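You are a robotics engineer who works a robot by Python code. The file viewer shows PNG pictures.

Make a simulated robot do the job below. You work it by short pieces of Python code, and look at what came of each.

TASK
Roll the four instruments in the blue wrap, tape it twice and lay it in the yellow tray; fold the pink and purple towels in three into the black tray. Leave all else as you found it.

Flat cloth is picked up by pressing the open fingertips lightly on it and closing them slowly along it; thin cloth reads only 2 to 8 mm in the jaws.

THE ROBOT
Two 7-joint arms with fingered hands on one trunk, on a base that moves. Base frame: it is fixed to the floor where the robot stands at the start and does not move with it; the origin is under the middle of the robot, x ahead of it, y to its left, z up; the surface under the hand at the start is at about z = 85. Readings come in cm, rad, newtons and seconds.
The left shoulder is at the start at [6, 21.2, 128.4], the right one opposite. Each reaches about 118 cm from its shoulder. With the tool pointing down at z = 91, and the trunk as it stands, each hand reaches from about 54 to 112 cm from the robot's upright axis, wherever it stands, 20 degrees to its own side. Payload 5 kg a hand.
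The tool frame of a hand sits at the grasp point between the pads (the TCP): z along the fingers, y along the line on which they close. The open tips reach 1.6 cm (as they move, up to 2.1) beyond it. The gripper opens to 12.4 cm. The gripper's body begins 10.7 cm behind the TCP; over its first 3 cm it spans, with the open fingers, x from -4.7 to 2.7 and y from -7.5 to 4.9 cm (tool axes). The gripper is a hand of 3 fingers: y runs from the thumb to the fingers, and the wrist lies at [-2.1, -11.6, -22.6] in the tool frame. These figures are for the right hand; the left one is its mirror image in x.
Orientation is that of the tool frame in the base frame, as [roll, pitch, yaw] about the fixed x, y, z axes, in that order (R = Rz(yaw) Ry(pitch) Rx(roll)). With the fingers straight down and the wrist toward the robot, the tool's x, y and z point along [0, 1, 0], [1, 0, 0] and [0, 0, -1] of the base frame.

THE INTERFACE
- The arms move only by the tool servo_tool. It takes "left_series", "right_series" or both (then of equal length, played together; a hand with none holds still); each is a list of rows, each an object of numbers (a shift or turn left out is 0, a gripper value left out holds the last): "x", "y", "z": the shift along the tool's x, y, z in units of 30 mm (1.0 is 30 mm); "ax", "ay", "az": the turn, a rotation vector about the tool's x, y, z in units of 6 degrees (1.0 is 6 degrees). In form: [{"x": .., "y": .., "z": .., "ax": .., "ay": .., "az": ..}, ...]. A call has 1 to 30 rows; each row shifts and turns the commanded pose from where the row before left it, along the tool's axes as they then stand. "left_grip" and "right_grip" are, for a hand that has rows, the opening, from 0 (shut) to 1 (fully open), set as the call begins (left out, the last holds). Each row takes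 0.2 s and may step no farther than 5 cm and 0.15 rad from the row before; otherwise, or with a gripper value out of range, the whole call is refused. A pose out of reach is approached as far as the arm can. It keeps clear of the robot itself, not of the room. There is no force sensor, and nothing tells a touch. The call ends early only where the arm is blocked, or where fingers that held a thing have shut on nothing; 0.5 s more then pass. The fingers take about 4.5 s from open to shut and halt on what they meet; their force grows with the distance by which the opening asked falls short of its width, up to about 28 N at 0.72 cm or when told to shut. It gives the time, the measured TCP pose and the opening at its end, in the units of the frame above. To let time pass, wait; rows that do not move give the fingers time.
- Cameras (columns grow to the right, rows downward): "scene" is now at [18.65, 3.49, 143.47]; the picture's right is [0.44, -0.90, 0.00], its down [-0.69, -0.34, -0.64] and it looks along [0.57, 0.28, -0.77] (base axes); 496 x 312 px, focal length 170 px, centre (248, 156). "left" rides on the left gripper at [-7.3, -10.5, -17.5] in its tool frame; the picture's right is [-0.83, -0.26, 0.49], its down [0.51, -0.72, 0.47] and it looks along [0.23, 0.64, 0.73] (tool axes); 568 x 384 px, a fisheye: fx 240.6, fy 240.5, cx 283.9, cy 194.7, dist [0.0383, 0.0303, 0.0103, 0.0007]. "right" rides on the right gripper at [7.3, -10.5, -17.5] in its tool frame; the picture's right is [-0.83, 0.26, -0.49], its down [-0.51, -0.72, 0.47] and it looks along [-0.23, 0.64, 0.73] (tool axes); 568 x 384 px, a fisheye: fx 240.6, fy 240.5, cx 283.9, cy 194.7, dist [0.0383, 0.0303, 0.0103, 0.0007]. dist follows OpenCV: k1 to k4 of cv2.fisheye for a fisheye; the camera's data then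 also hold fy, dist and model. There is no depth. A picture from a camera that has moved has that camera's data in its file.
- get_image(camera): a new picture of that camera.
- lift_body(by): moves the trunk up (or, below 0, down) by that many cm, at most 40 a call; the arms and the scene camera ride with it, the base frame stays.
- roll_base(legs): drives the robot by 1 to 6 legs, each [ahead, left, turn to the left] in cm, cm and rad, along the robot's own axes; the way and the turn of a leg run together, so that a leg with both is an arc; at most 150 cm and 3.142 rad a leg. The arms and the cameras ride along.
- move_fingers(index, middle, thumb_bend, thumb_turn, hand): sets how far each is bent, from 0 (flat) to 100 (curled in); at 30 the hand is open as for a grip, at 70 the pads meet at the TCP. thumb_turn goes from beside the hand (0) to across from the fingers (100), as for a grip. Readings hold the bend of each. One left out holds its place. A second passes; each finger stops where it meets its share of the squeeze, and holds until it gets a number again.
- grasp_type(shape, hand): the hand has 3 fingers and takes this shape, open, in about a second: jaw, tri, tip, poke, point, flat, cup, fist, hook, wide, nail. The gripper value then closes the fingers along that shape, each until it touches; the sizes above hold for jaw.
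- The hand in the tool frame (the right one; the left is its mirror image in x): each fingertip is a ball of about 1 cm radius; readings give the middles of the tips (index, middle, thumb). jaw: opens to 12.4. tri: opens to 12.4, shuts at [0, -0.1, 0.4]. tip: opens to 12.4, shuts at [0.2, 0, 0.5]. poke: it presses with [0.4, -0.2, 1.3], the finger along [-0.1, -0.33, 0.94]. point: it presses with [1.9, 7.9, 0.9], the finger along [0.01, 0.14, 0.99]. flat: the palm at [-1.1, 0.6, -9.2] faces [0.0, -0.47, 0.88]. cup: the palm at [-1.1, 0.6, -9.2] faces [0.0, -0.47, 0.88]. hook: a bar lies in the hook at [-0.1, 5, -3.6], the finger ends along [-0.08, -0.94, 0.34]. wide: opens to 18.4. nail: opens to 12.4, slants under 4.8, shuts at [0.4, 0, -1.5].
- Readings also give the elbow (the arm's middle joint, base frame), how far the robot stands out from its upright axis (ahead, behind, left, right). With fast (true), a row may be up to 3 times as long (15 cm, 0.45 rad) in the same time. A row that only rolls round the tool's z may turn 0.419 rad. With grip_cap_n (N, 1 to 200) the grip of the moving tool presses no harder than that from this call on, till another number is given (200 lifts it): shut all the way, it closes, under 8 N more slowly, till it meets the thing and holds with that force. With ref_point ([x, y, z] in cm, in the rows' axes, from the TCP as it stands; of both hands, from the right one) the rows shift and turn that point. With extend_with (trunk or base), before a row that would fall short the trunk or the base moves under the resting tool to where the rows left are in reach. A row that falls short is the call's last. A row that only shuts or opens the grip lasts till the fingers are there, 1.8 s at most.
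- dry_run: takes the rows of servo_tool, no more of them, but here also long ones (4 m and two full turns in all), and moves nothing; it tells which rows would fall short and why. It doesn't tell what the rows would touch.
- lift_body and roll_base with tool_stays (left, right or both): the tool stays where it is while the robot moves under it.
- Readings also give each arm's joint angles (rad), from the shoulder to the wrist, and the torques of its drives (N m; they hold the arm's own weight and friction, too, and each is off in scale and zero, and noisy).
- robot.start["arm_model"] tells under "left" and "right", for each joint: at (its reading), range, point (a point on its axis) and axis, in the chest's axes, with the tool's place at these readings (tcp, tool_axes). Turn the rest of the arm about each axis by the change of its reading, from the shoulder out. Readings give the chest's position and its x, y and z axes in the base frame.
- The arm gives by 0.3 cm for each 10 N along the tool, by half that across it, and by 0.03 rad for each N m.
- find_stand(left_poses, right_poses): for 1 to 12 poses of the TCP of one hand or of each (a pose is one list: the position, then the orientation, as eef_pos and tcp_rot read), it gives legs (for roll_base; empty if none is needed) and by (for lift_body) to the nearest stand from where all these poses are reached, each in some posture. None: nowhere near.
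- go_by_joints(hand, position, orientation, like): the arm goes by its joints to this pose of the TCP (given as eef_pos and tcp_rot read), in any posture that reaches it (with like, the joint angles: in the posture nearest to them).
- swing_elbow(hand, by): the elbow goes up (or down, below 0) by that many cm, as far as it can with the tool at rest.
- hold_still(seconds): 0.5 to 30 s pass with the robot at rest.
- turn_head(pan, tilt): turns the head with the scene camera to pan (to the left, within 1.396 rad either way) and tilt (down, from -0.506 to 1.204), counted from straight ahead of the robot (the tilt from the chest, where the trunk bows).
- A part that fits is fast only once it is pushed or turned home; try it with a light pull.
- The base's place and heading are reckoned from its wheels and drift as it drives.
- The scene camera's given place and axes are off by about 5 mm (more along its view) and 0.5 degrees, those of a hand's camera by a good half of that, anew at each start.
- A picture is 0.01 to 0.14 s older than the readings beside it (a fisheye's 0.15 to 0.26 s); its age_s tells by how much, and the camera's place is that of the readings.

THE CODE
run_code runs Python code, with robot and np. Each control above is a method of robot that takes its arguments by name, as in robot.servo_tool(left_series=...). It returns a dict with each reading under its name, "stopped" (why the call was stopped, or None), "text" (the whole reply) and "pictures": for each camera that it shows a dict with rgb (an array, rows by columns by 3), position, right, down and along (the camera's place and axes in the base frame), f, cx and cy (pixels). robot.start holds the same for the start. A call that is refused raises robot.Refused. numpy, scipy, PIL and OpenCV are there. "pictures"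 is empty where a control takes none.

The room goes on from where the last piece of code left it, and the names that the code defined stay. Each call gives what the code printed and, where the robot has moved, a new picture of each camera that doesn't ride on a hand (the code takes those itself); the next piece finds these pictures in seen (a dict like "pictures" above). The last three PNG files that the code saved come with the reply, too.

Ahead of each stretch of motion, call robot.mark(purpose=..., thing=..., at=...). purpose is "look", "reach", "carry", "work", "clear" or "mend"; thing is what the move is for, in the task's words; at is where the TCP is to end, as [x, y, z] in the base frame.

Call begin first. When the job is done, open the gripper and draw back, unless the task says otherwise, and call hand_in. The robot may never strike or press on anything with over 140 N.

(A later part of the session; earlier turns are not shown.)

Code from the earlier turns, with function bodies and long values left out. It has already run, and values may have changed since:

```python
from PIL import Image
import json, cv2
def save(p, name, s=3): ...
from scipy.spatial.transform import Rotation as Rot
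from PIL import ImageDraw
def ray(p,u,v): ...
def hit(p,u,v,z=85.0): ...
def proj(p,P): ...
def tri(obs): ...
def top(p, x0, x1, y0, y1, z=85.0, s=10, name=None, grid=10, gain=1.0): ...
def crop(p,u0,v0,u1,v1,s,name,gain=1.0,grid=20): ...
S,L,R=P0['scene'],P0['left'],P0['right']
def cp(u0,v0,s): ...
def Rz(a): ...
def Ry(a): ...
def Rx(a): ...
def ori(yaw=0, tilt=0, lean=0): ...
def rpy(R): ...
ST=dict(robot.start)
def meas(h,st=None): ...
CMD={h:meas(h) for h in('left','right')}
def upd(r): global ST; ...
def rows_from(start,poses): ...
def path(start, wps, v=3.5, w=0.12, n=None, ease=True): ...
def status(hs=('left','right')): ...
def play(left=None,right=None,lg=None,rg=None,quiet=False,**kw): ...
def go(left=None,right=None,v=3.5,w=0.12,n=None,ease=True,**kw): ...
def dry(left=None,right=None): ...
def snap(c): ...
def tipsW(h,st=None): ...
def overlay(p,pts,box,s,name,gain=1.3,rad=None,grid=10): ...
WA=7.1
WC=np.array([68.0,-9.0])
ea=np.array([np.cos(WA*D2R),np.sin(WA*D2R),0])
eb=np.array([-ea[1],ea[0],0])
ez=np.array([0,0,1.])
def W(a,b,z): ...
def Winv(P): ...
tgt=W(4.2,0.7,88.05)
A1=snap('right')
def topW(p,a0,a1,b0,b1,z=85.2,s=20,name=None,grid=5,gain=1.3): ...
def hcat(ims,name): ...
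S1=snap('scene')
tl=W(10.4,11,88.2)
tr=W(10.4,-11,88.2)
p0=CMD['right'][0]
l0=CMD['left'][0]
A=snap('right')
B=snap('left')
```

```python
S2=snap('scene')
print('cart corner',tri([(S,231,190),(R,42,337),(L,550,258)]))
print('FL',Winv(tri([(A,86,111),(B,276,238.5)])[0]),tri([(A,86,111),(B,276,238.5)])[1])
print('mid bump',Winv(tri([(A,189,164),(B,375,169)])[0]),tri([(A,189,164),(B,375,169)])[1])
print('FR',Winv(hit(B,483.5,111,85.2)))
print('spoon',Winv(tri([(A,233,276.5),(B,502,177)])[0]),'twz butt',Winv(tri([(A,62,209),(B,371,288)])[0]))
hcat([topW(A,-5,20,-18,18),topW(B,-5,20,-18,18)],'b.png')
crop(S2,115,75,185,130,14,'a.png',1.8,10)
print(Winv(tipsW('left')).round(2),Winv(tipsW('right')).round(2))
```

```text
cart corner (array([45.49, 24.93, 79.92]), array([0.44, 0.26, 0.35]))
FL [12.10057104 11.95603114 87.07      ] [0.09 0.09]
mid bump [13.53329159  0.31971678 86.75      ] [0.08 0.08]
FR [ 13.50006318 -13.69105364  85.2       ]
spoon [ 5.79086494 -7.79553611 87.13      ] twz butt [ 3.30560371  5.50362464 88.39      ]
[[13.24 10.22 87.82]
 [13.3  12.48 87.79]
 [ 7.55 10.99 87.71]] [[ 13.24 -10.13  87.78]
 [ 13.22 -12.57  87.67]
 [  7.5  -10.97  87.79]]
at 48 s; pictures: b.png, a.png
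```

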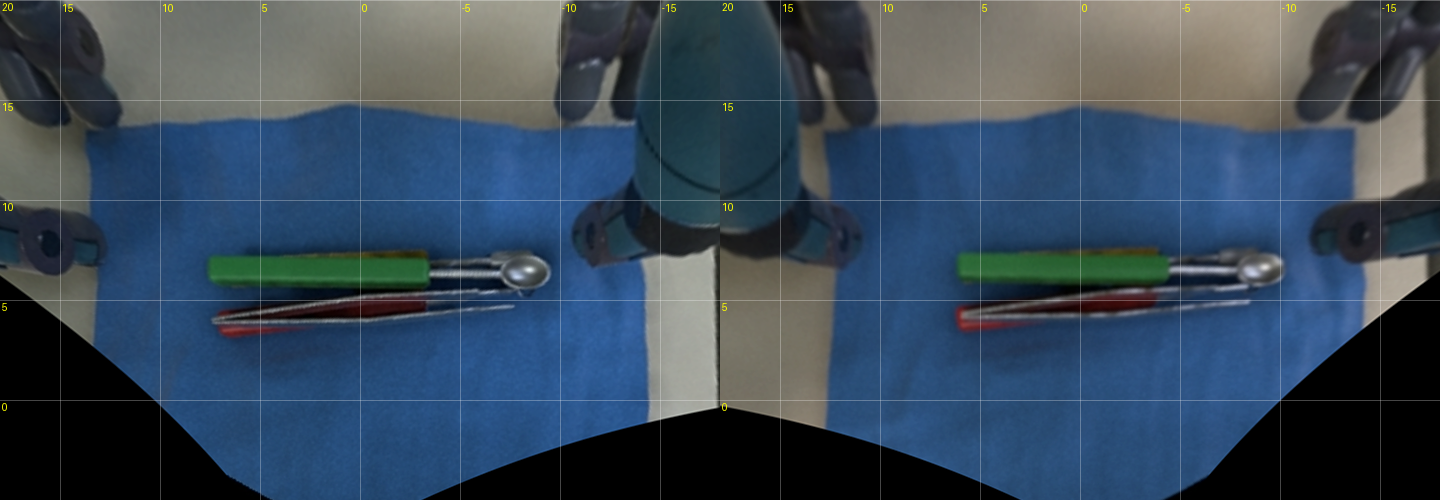

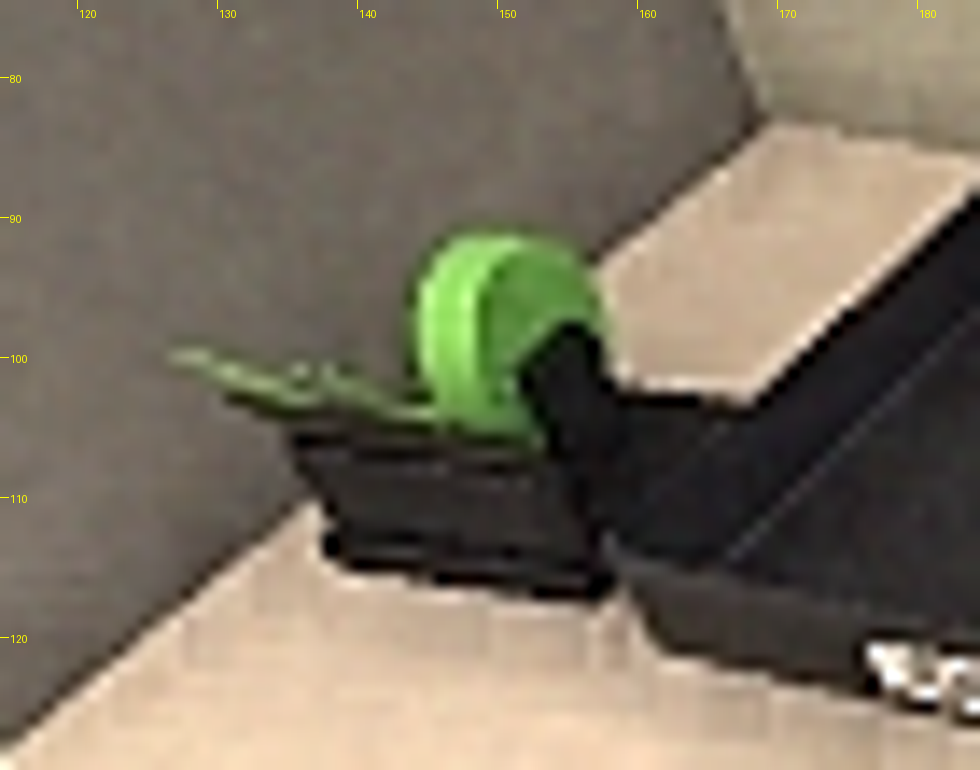

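```python
r=upd(robot.swing_elbow(hand='left',by=18));print(r['stopped']);status(['left'])
r=robot.get_image(camera='left');print([k for k in r.keys()])
def avg_tau(n=12):
    T={'left':[],'right':[]}
    for i in range(n):
        r=robot.get_image(camera='scene')
        for h in T:
            if h+'_joint torques' in r:T[h].append(r[h+'_joint torques'])
    return {h:np.mean(T[h],0) for h in T if T[h]}
```

```text
None
left t 49.4 pos [76.95  3.21 88.25] err [-0.01  0.01  0.05] rot err [-0.1  0.1  0. ] w 3.6 tips [[-0.76, 2.81, 0.53], [1.5, 2.86, 0.56], [0.0, -2.89, 0.43]] 
   q [1.485, 0.55, -1.326, 1.78, 0.508, -1.443, 1.314] tau [38.89, 2.94, 18.43, 5.54, -1.02, 0.32, 0.31] elbow [44.11, 43.2, 109.19] bend [58.0, 58.0, 59.0, 100.0]
['stopped', 'text', 'taken', 'pictures']
at 49 s; pictures: scene
```

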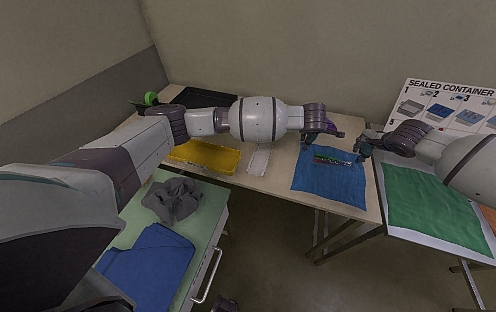

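```python
AM=robot.start['arm_model']
def fk(h,q,st=None):
    st=st or ST;m=AM[h];Rc=np.array(st['chest axes']).T;pc=np.array(st['chest position'])
    Rm=np.eye(3);t=np.zeros(3);pts=[];axs=[]
    for i in range(7):
        a=np.array(m['axis'][i]);p=np.array(m['point'][i])
        pts.append(Rm@p+t);axs.append(Rm@a)
        Ri=Rot.from_rotvec(a/np.linalg.norm(a)*(q[i]-m['at'][i])).as_matrix()
        t=t+Rm@(p-Ri@p);Rm=Rm@Ri
    tcp=Rm@np.array(m['tcp'])+t;Rt=Rm@np.array(m['tool_axes']).T
    return pc+Rc@tcp,Rc@Rt,np.array(pts)@Rc.T+pc,np.array(axs)@Rc.T
def force(h,s0,s1):
    p,R_,pts,axs=fk(h,s1[h+'_joint angles'],s1)
    J=np.cross(axs,(p-pts)/100)  # 7x3
    d=np.array(s1[h+'_joint torques'])-np.array(s0[h+'_joint torques'])
    w=1/np.array([1.2,1.2,.8,.8,.15,.15,.1])
    F=np.linalg.lstsq(J*w[:,None],-d*w,rcond=None)[0]
    return F.round(1)
for h in('left','right'):print(fk(h,ST[h+'_joint angles'])[0],ST[h+'_eef_pos'])
go(left=[(W(10.4,10.6,87.0),ori(WA,1.5))],right=[(W(10.4,-11,87.0),ori(WA,2.5))],n=2,quiet=True)
s0=dict(ST)
go(left=[(W(10.4,10.6,86.45),ori(WA,1.5))],right=[(W(10.4,-11,86.45),ori(WA,2.5))],n=2)
for h in('left','right'):print(h,force(h,s0,ST),s0[h+'_eef_pos'],tipsW(h)[:,2].round(2))
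A=snap('right');B=snap('left')
crop(A,0,40,340,320,4,'a.png',1.5,20);crop(B,228,40,568,320,4,'b.png',1.5,20)
```

```text
[77.00718128  3.30761787 88.31766831] [76.95, 3.21, 88.25]
[ 79.66778389 -18.61503533  88.14769917] [79.69, -18.6, 88.15]
left t 51.1 pos [76.98  2.8  86.57] err [-0.03 -0.    0.12] rot err [-0.3  0.1  0. ] w 3.61 tips [[-0.76, 2.81, 0.53], [1.5, 2.86, 0.56], [0.0, -2.89, 0.43]] 
   q [1.475, 0.539, -1.342, 1.754, 0.504, -1.417, 1.323] tau [38.44, 2.82, 16.06, 5.46, -0.85, 0.27, 0.1] elbow [43.99, 42.71, 108.71] bend [58.0, 58.0, 59.0, 100.0]
right t 51.1 pos [ 79.66 -18.58  86.58] err [-0.02  0.05  0.13] rot err [0.2 0.  0. ] w 3.61 tips [[0.83, 2.82, 0.51], [-1.61, 2.8, 0.62], [-0.1, -2.86, 0.28]] 
   q [1.758, 0.843, -1.705, 1.745, 0.744, -0.899, 1.112] tau [39.89, 1.17, 18.18, 1.68, -0.8, 0.4, 0.19] elbow [39.6, -54.52, 120.7] bend [58.0, 59.0, 58.0, 100.0]
left [-0.6  0.2  3.2] [76.99, 2.86, 87.08] [86.11 86.07 86.07]
right [ 0.3 -0.5  3.5] [79.7, -18.59, 86.96] [86.2  86.08 86.18]
at 51 s; pictures: scene, a.png, b.png
```

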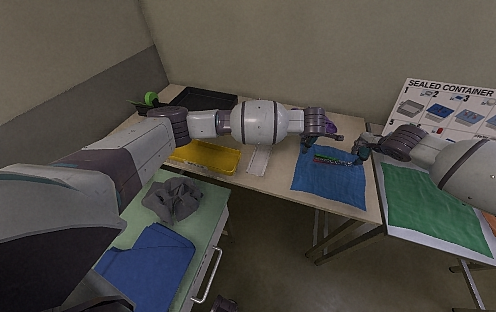

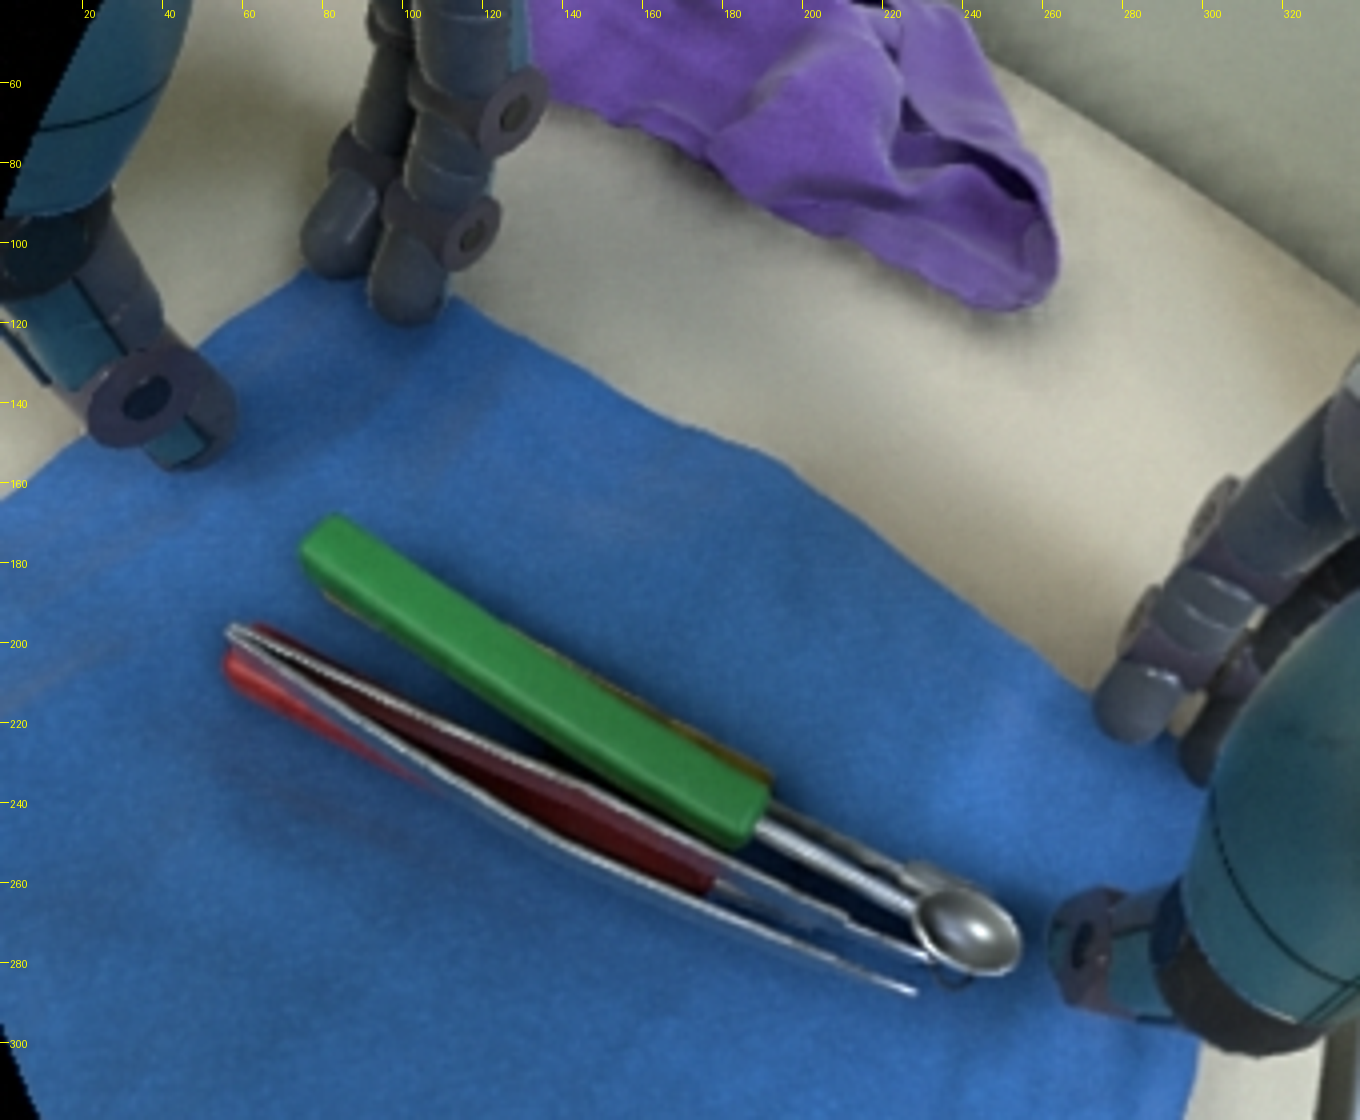

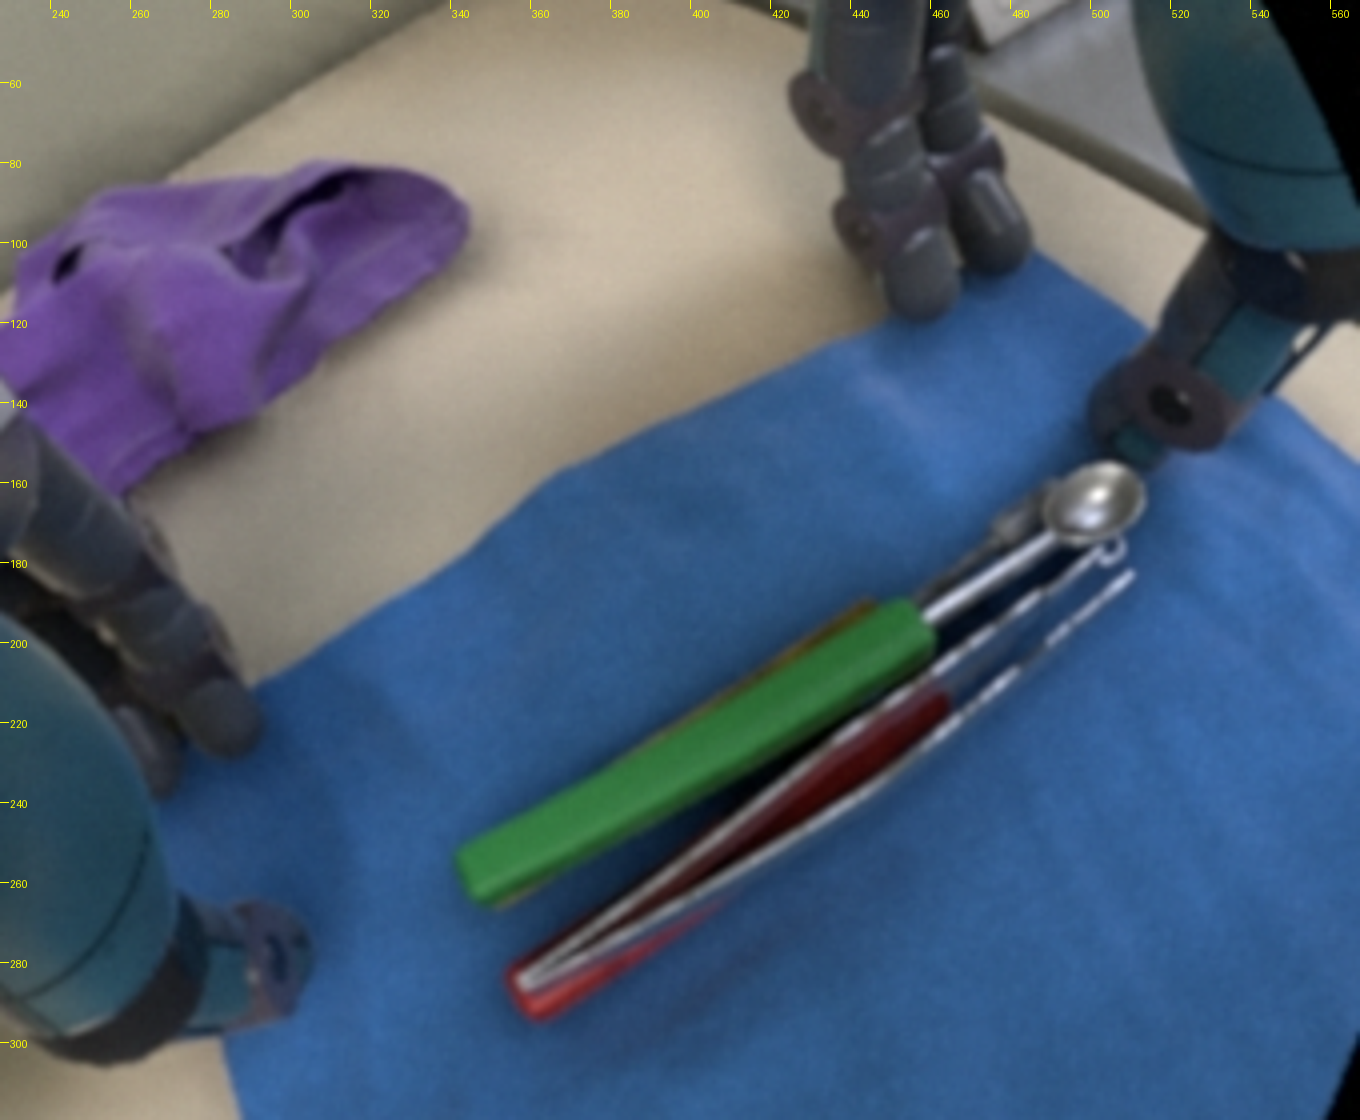

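```python
robot.mark(purpose='work',thing='blue wrap',at=list(CMD['right'][0].round(1)))
play(left=[CMD['left']]*2,right=[CMD['right']]*2,lg=0,rg=0,grip_cap_n=7.5)
for h in('left','right'):print(h,force(h,s0,ST),tipsW(h)[:,2].round(2))
A=snap('right');B=snap('left')
crop(A,0,40,340,320,4,'a.png',1.5,20);crop(B,228,40,568,320,4,'b.png',1.5,20)
```

```text
left t 56.4 pos [76.97  2.8  86.59] err [-0.04 -0.    0.14] rot err [-0.3  0.1  0. ] w 0.0 tips [[-0.76, 0.42, 0.53], [1.51, 0.26, 0.41], [0.04, -0.84, 0.42]] 
   q [1.475, 0.539, -1.342, 1.754, 0.504, -1.417, 1.323] tau [38.56, 2.47, 16.89, 4.11, -0.89, 0.09, 0.17] elbow [43.99, 42.71, 108.71] bend [70.0, 72.0, 70.0, 100.0]
right t 56.4 pos [ 79.61 -18.59  86.54] err [-0.07  0.04  0.09] rot err [0.2 0.  0. ] w 0.0 tips [[0.89, 0.46, 0.51], [-1.6, 0.24, 0.4], [-0.12, -0.87, 0.44]] 
   q [1.758, 0.843, -1.705, 1.747, 0.744, -0.899, 1.114] tau [40.02, 1.91, 18.05, 2.17, -1.25, 0.51, 0.33] elbow [39.6, -54.5, 120.6] bend [70.0, 71.0, 70.0, 100.0]
left [-1.1 -0.4  3.4] [86.07 86.18 86.15]
right [-1.9 -0.7  4. ] [86.05 86.14 86.06]
at 57 s; pictures: scene, a.png, b.png
```

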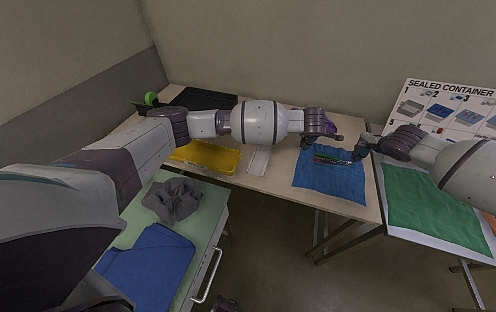

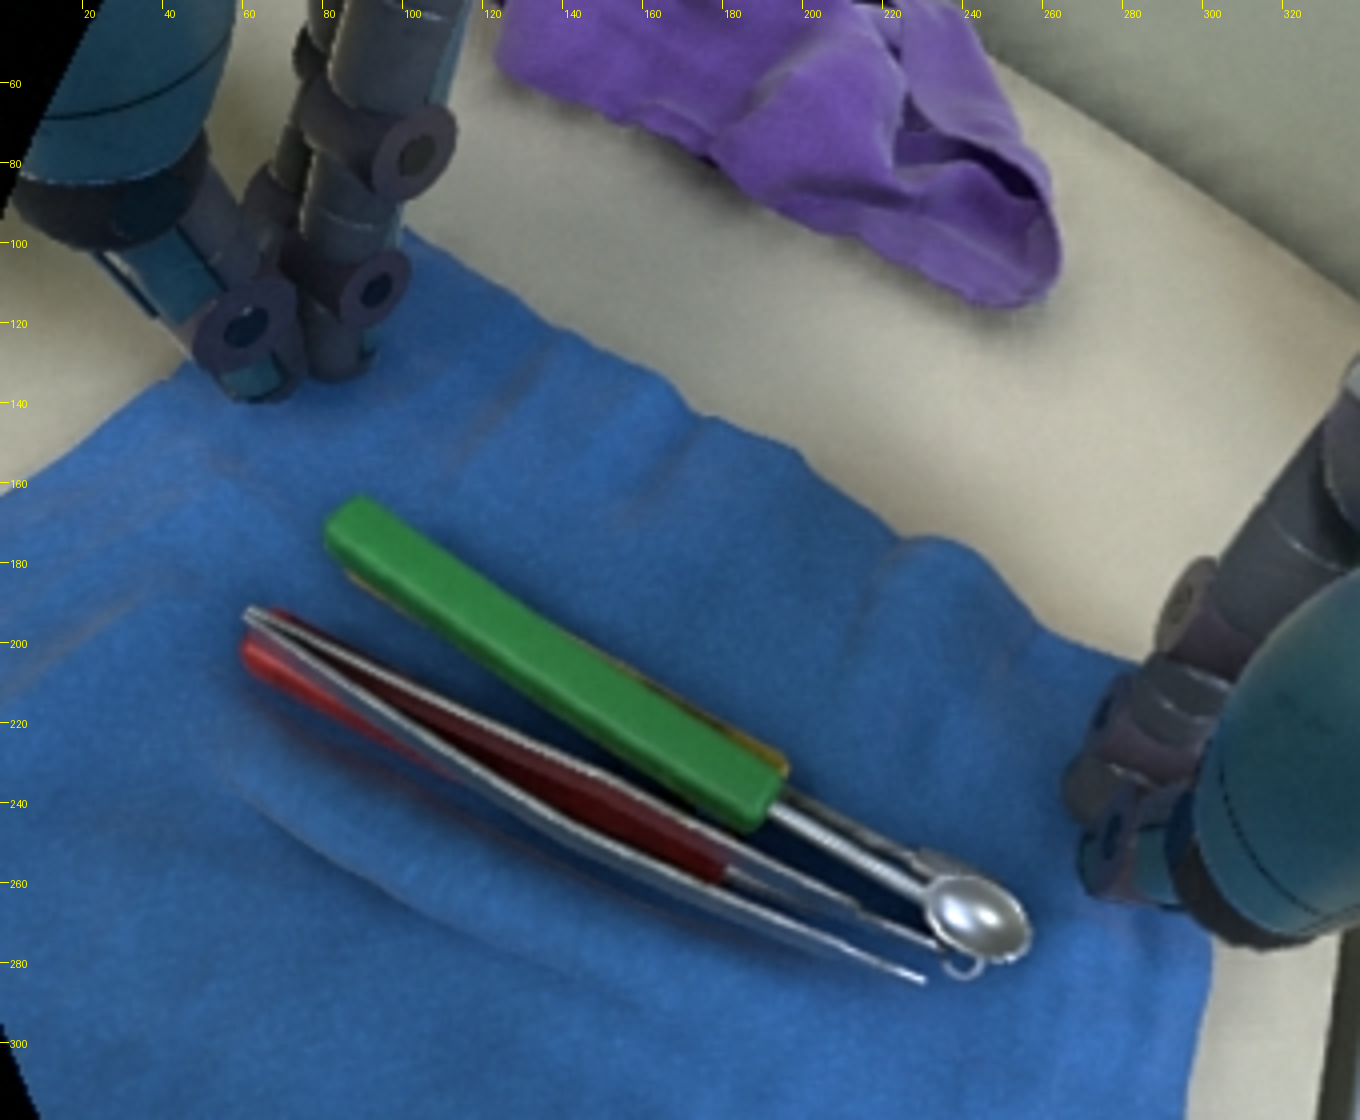

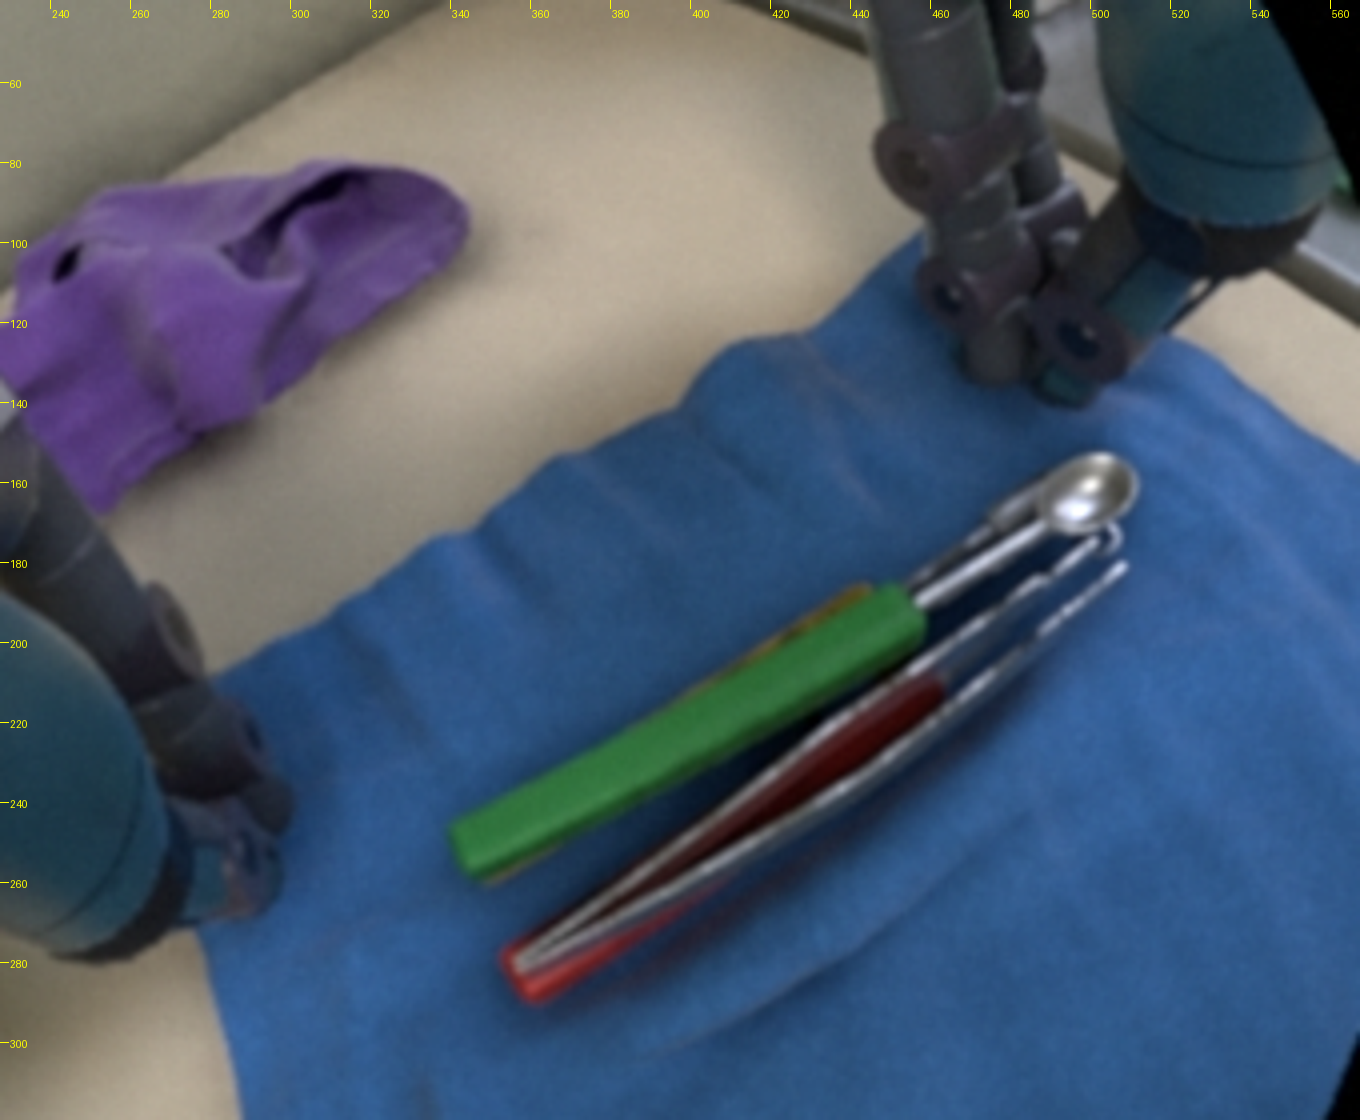

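```python
hcat([topW(A,-5,20,-18,18),topW(B,-5,20,-18,18)],'b.png')
S2=snap('scene');topW(S2,-18,20,-18,18,name='a.png')
overlay(A,list(tipsW('left')),(20,70,140,160),9,'c.png',1.8,[1,1,1])
```

```text
at 59 s; pictures: b.png, a.png, c.png
```

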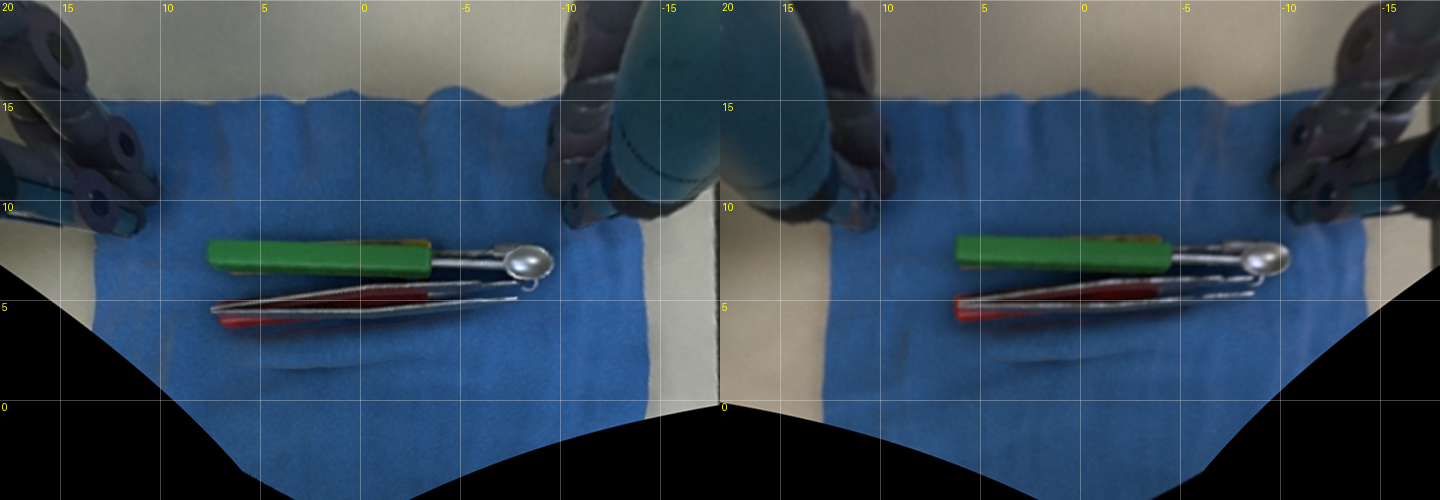

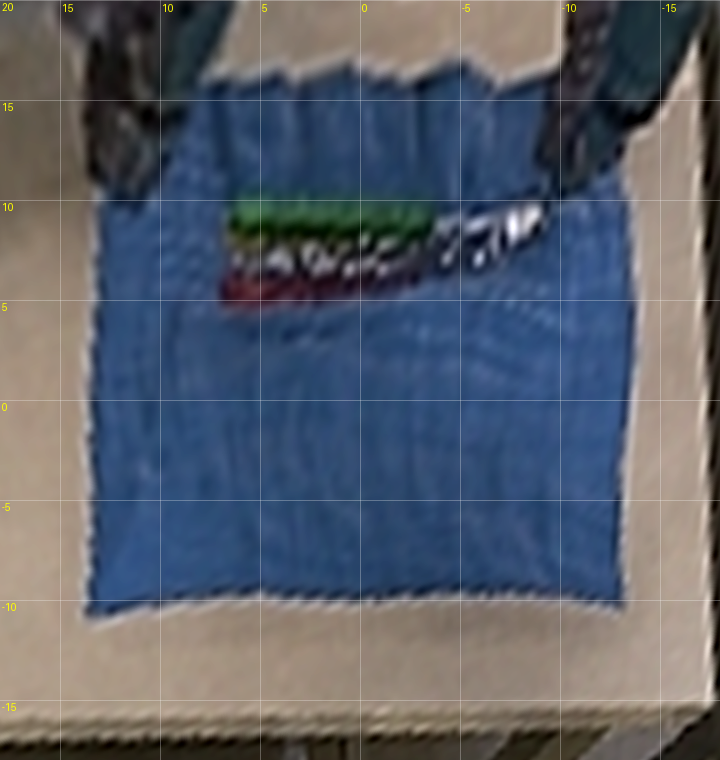

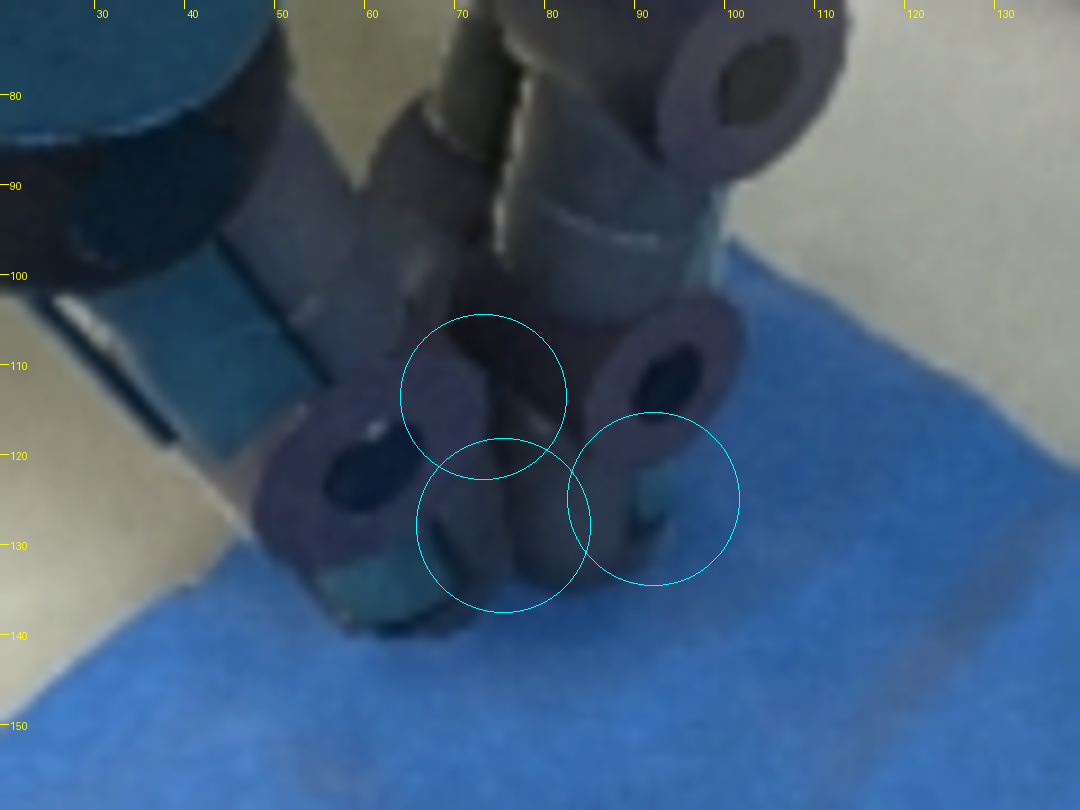

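```python
robot.mark(purpose='mend',thing='blue wrap',at=list(W(11.05,-11.2,86.3).round(1)))
go(left=[(W(10.5,10.5,87.5),ori(WA,0))],right=[(W(10.5,-11.1,87.5),ori(WA,0))],n=2,quiet=True)
go(left=[(W(11.05,10.3,87.2),ori(WA,-1))],right=[(W(11.05,-11.2,87.2),ori(WA,-1))],n=7,lg=0.36,rg=0.36,quiet=True,grip_cap_n=12)
s0=dict(ST)
go(left=[(W(11.05,10.3,86.25),ori(WA,-1))],right=[(W(11.05,-11.2,86.25),ori(WA,-1))],n=3)
for h in('left','right'):print(h,force(h,s0,ST),s0[h+'_eef_pos'],s0[h+'_fingertips'],tipsW(h)[:,2].round(2))
A=snap('right');B=snap('left')
crop(A,0,40,340,320,4,'a.png',1.5,20);crop(B,228,40,568,320,4,'b.png',1.5,20)
```

```text
left t 63.4 pos [77.72  2.6  86.54] err [0.03 0.01 0.29] rot err [-0.2 -0.2  0. ] w 4.43 tips [[-0.8, 3.14, 0.52], [1.55, 3.19, 0.39], [-0.03, -3.31, 0.31]] 
   q [1.48, 0.52, -1.326, 1.714, 0.548, -1.421, 1.29] tau [35.33, 2.55, 15.28, 4.93, -0.29, 0.1, 0.17] elbow [44.49, 41.9, 108.7] bend [55.0, 56.0, 56.0, 100.0]
right t 63.4 pos [ 80.38 -18.74  86.43] err [0.03 0.01 0.18] rot err [-0.1 -0.3  0. ] w 4.39 tips [[0.78, 3.19, 0.49], [-1.61, 3.21, 0.47], [-0.11, -3.28, 0.42]] 
   q [1.785, 0.815, -1.723, 1.695, 0.841, -0.911, 1.049] tau [40.42, 2.36, 18.6, 2.2, -0.89, 0.3, 0.29] elbow [40.69, -53.59, 121.31] bend [56.0, 56.0, 56.0, 100.0]
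left [ 0.2 -0.2  5.3] [77.73, 2.63, 87.22] [[-0.8, 3.14, 0.52], [1.55, 3.19, 0.39], [-0.03, -3.31, 0.31]] [85.98 86.1  86.28]
right [1.  0.1 2.8] [80.42, -18.73, 87.12] [[0.77, 2.99, 0.48], [-1.61, 3.21, 0.47], [-0.11, -3.28, 0.42]] [85.9  85.92 86.05]
at 63 s; pictures: scene, a.png, b.png
```

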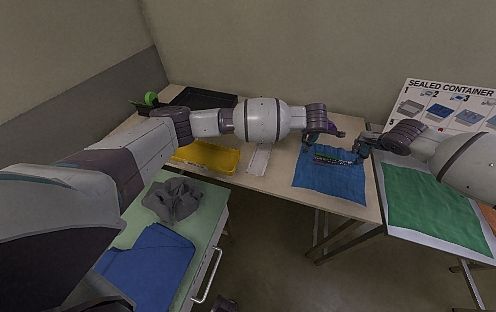

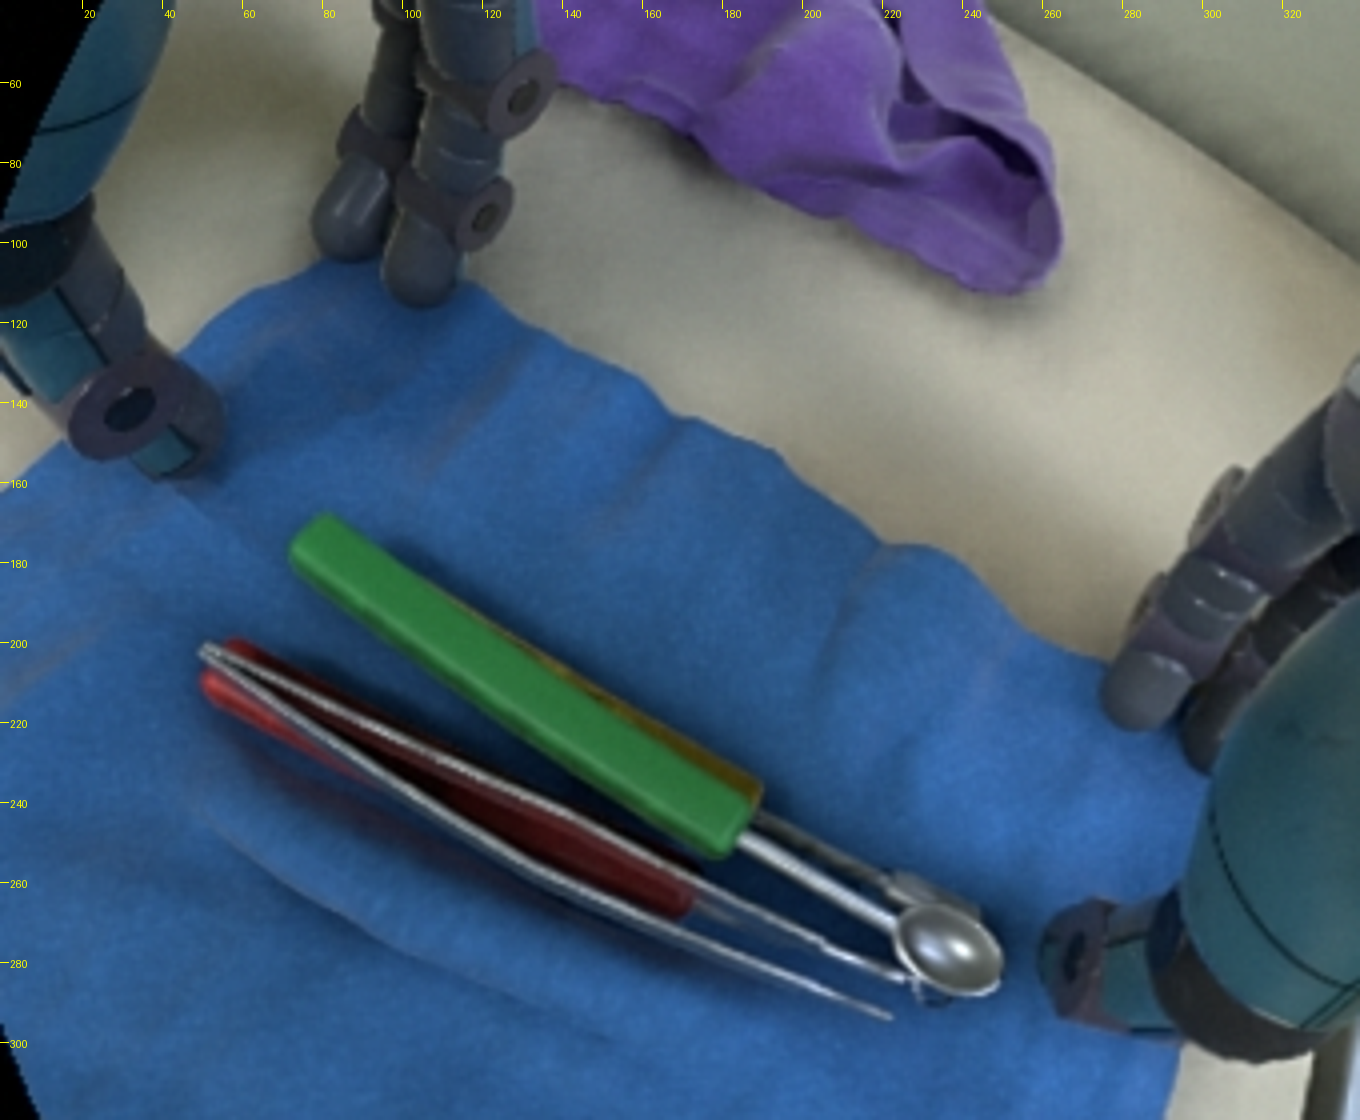

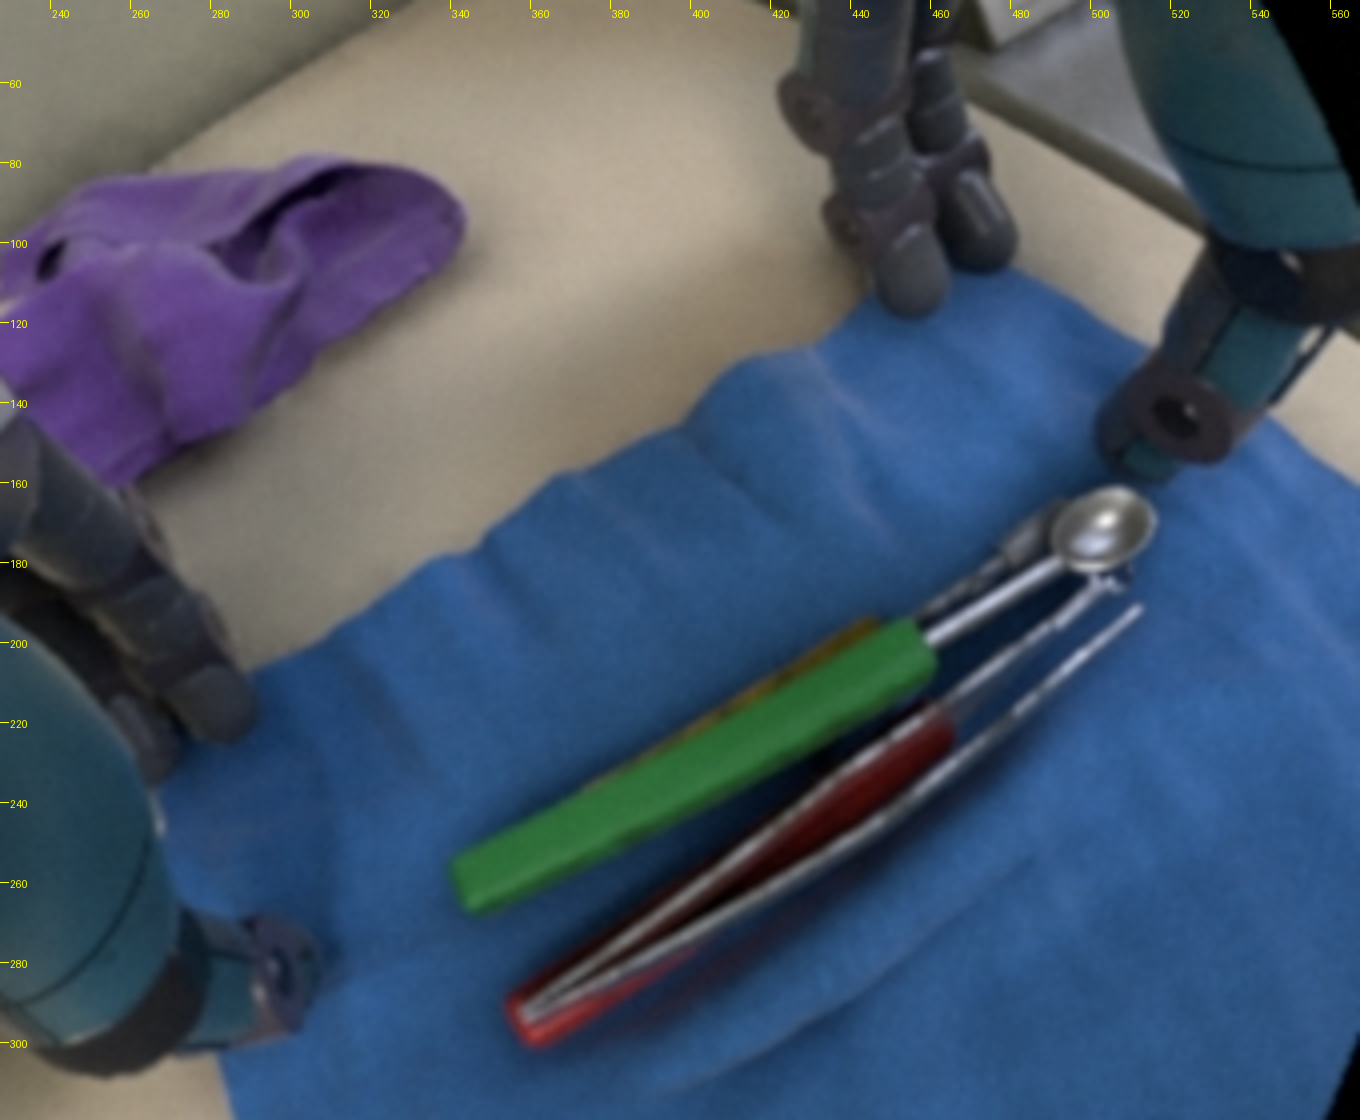

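```python
robot.mark(purpose='work',thing='blue wrap',at=list(CMD['right'][0].round(1)))
play(left=[CMD['left']]*2,right=[CMD['right']]*2,lg=0.18,rg=0.18)
for h in('left','right'):print(h,force(h,s0,ST),tipsW(h)[:,2].round(2))
A=snap('right');B=snap('left')
crop(A,0,40,340,320,4,'a.png',1.5,20);crop(B,228,40,568,320,4,'b.png',1.5,20)
```

```text
STOPPED stopped in row 2 (right hand): the held thing left the tool; the commanded pose is now the measured one
left t 66.0 pos [77.63  2.62 86.57] err [-0.06  0.03  0.32] rot err [-0.1 -0.   0. ] w 2.24 tips [[-0.97, 2.17, 0.48], [1.45, 2.21, 0.48], [0.07, -2.27, 0.33]] 
   q [1.482, 0.52, -1.325, 1.714, 0.553, -1.422, 1.286] tau [37.02, 3.09, 17.02, 4.88, -0.85, 0.34, 0.19] elbow [44.5, 42.02, 108.69] bend [62.0, 62.0, 64.0, 100.0]
right t 66.0 pos [ 80.37 -18.68  86.51] err [0.02 0.07 0.26] rot err [-0.2 -0.2  0. ] w 2.35 tips [[0.89, 2.33, 0.47], [-1.62, 2.19, 0.53], [-0.05, -2.27, 0.27]] 
   q [1.787, 0.815, -1.721, 1.695, 0.845, -0.913, 1.047] tau [43.02, 1.4, 18.28, 2.17, -0.94, 0.56, 0.18] elbow [40.72, -53.5, 121.31] bend [61.0, 62.0, 62.0, 100.0]
left [-1.5 -0.3  3.3] [86.05 86.05 86.28]
right [ 0.6 -0.4  1.9] [86.   85.95 86.27]
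at 66 s; pictures: scene, a.png, b.png
```

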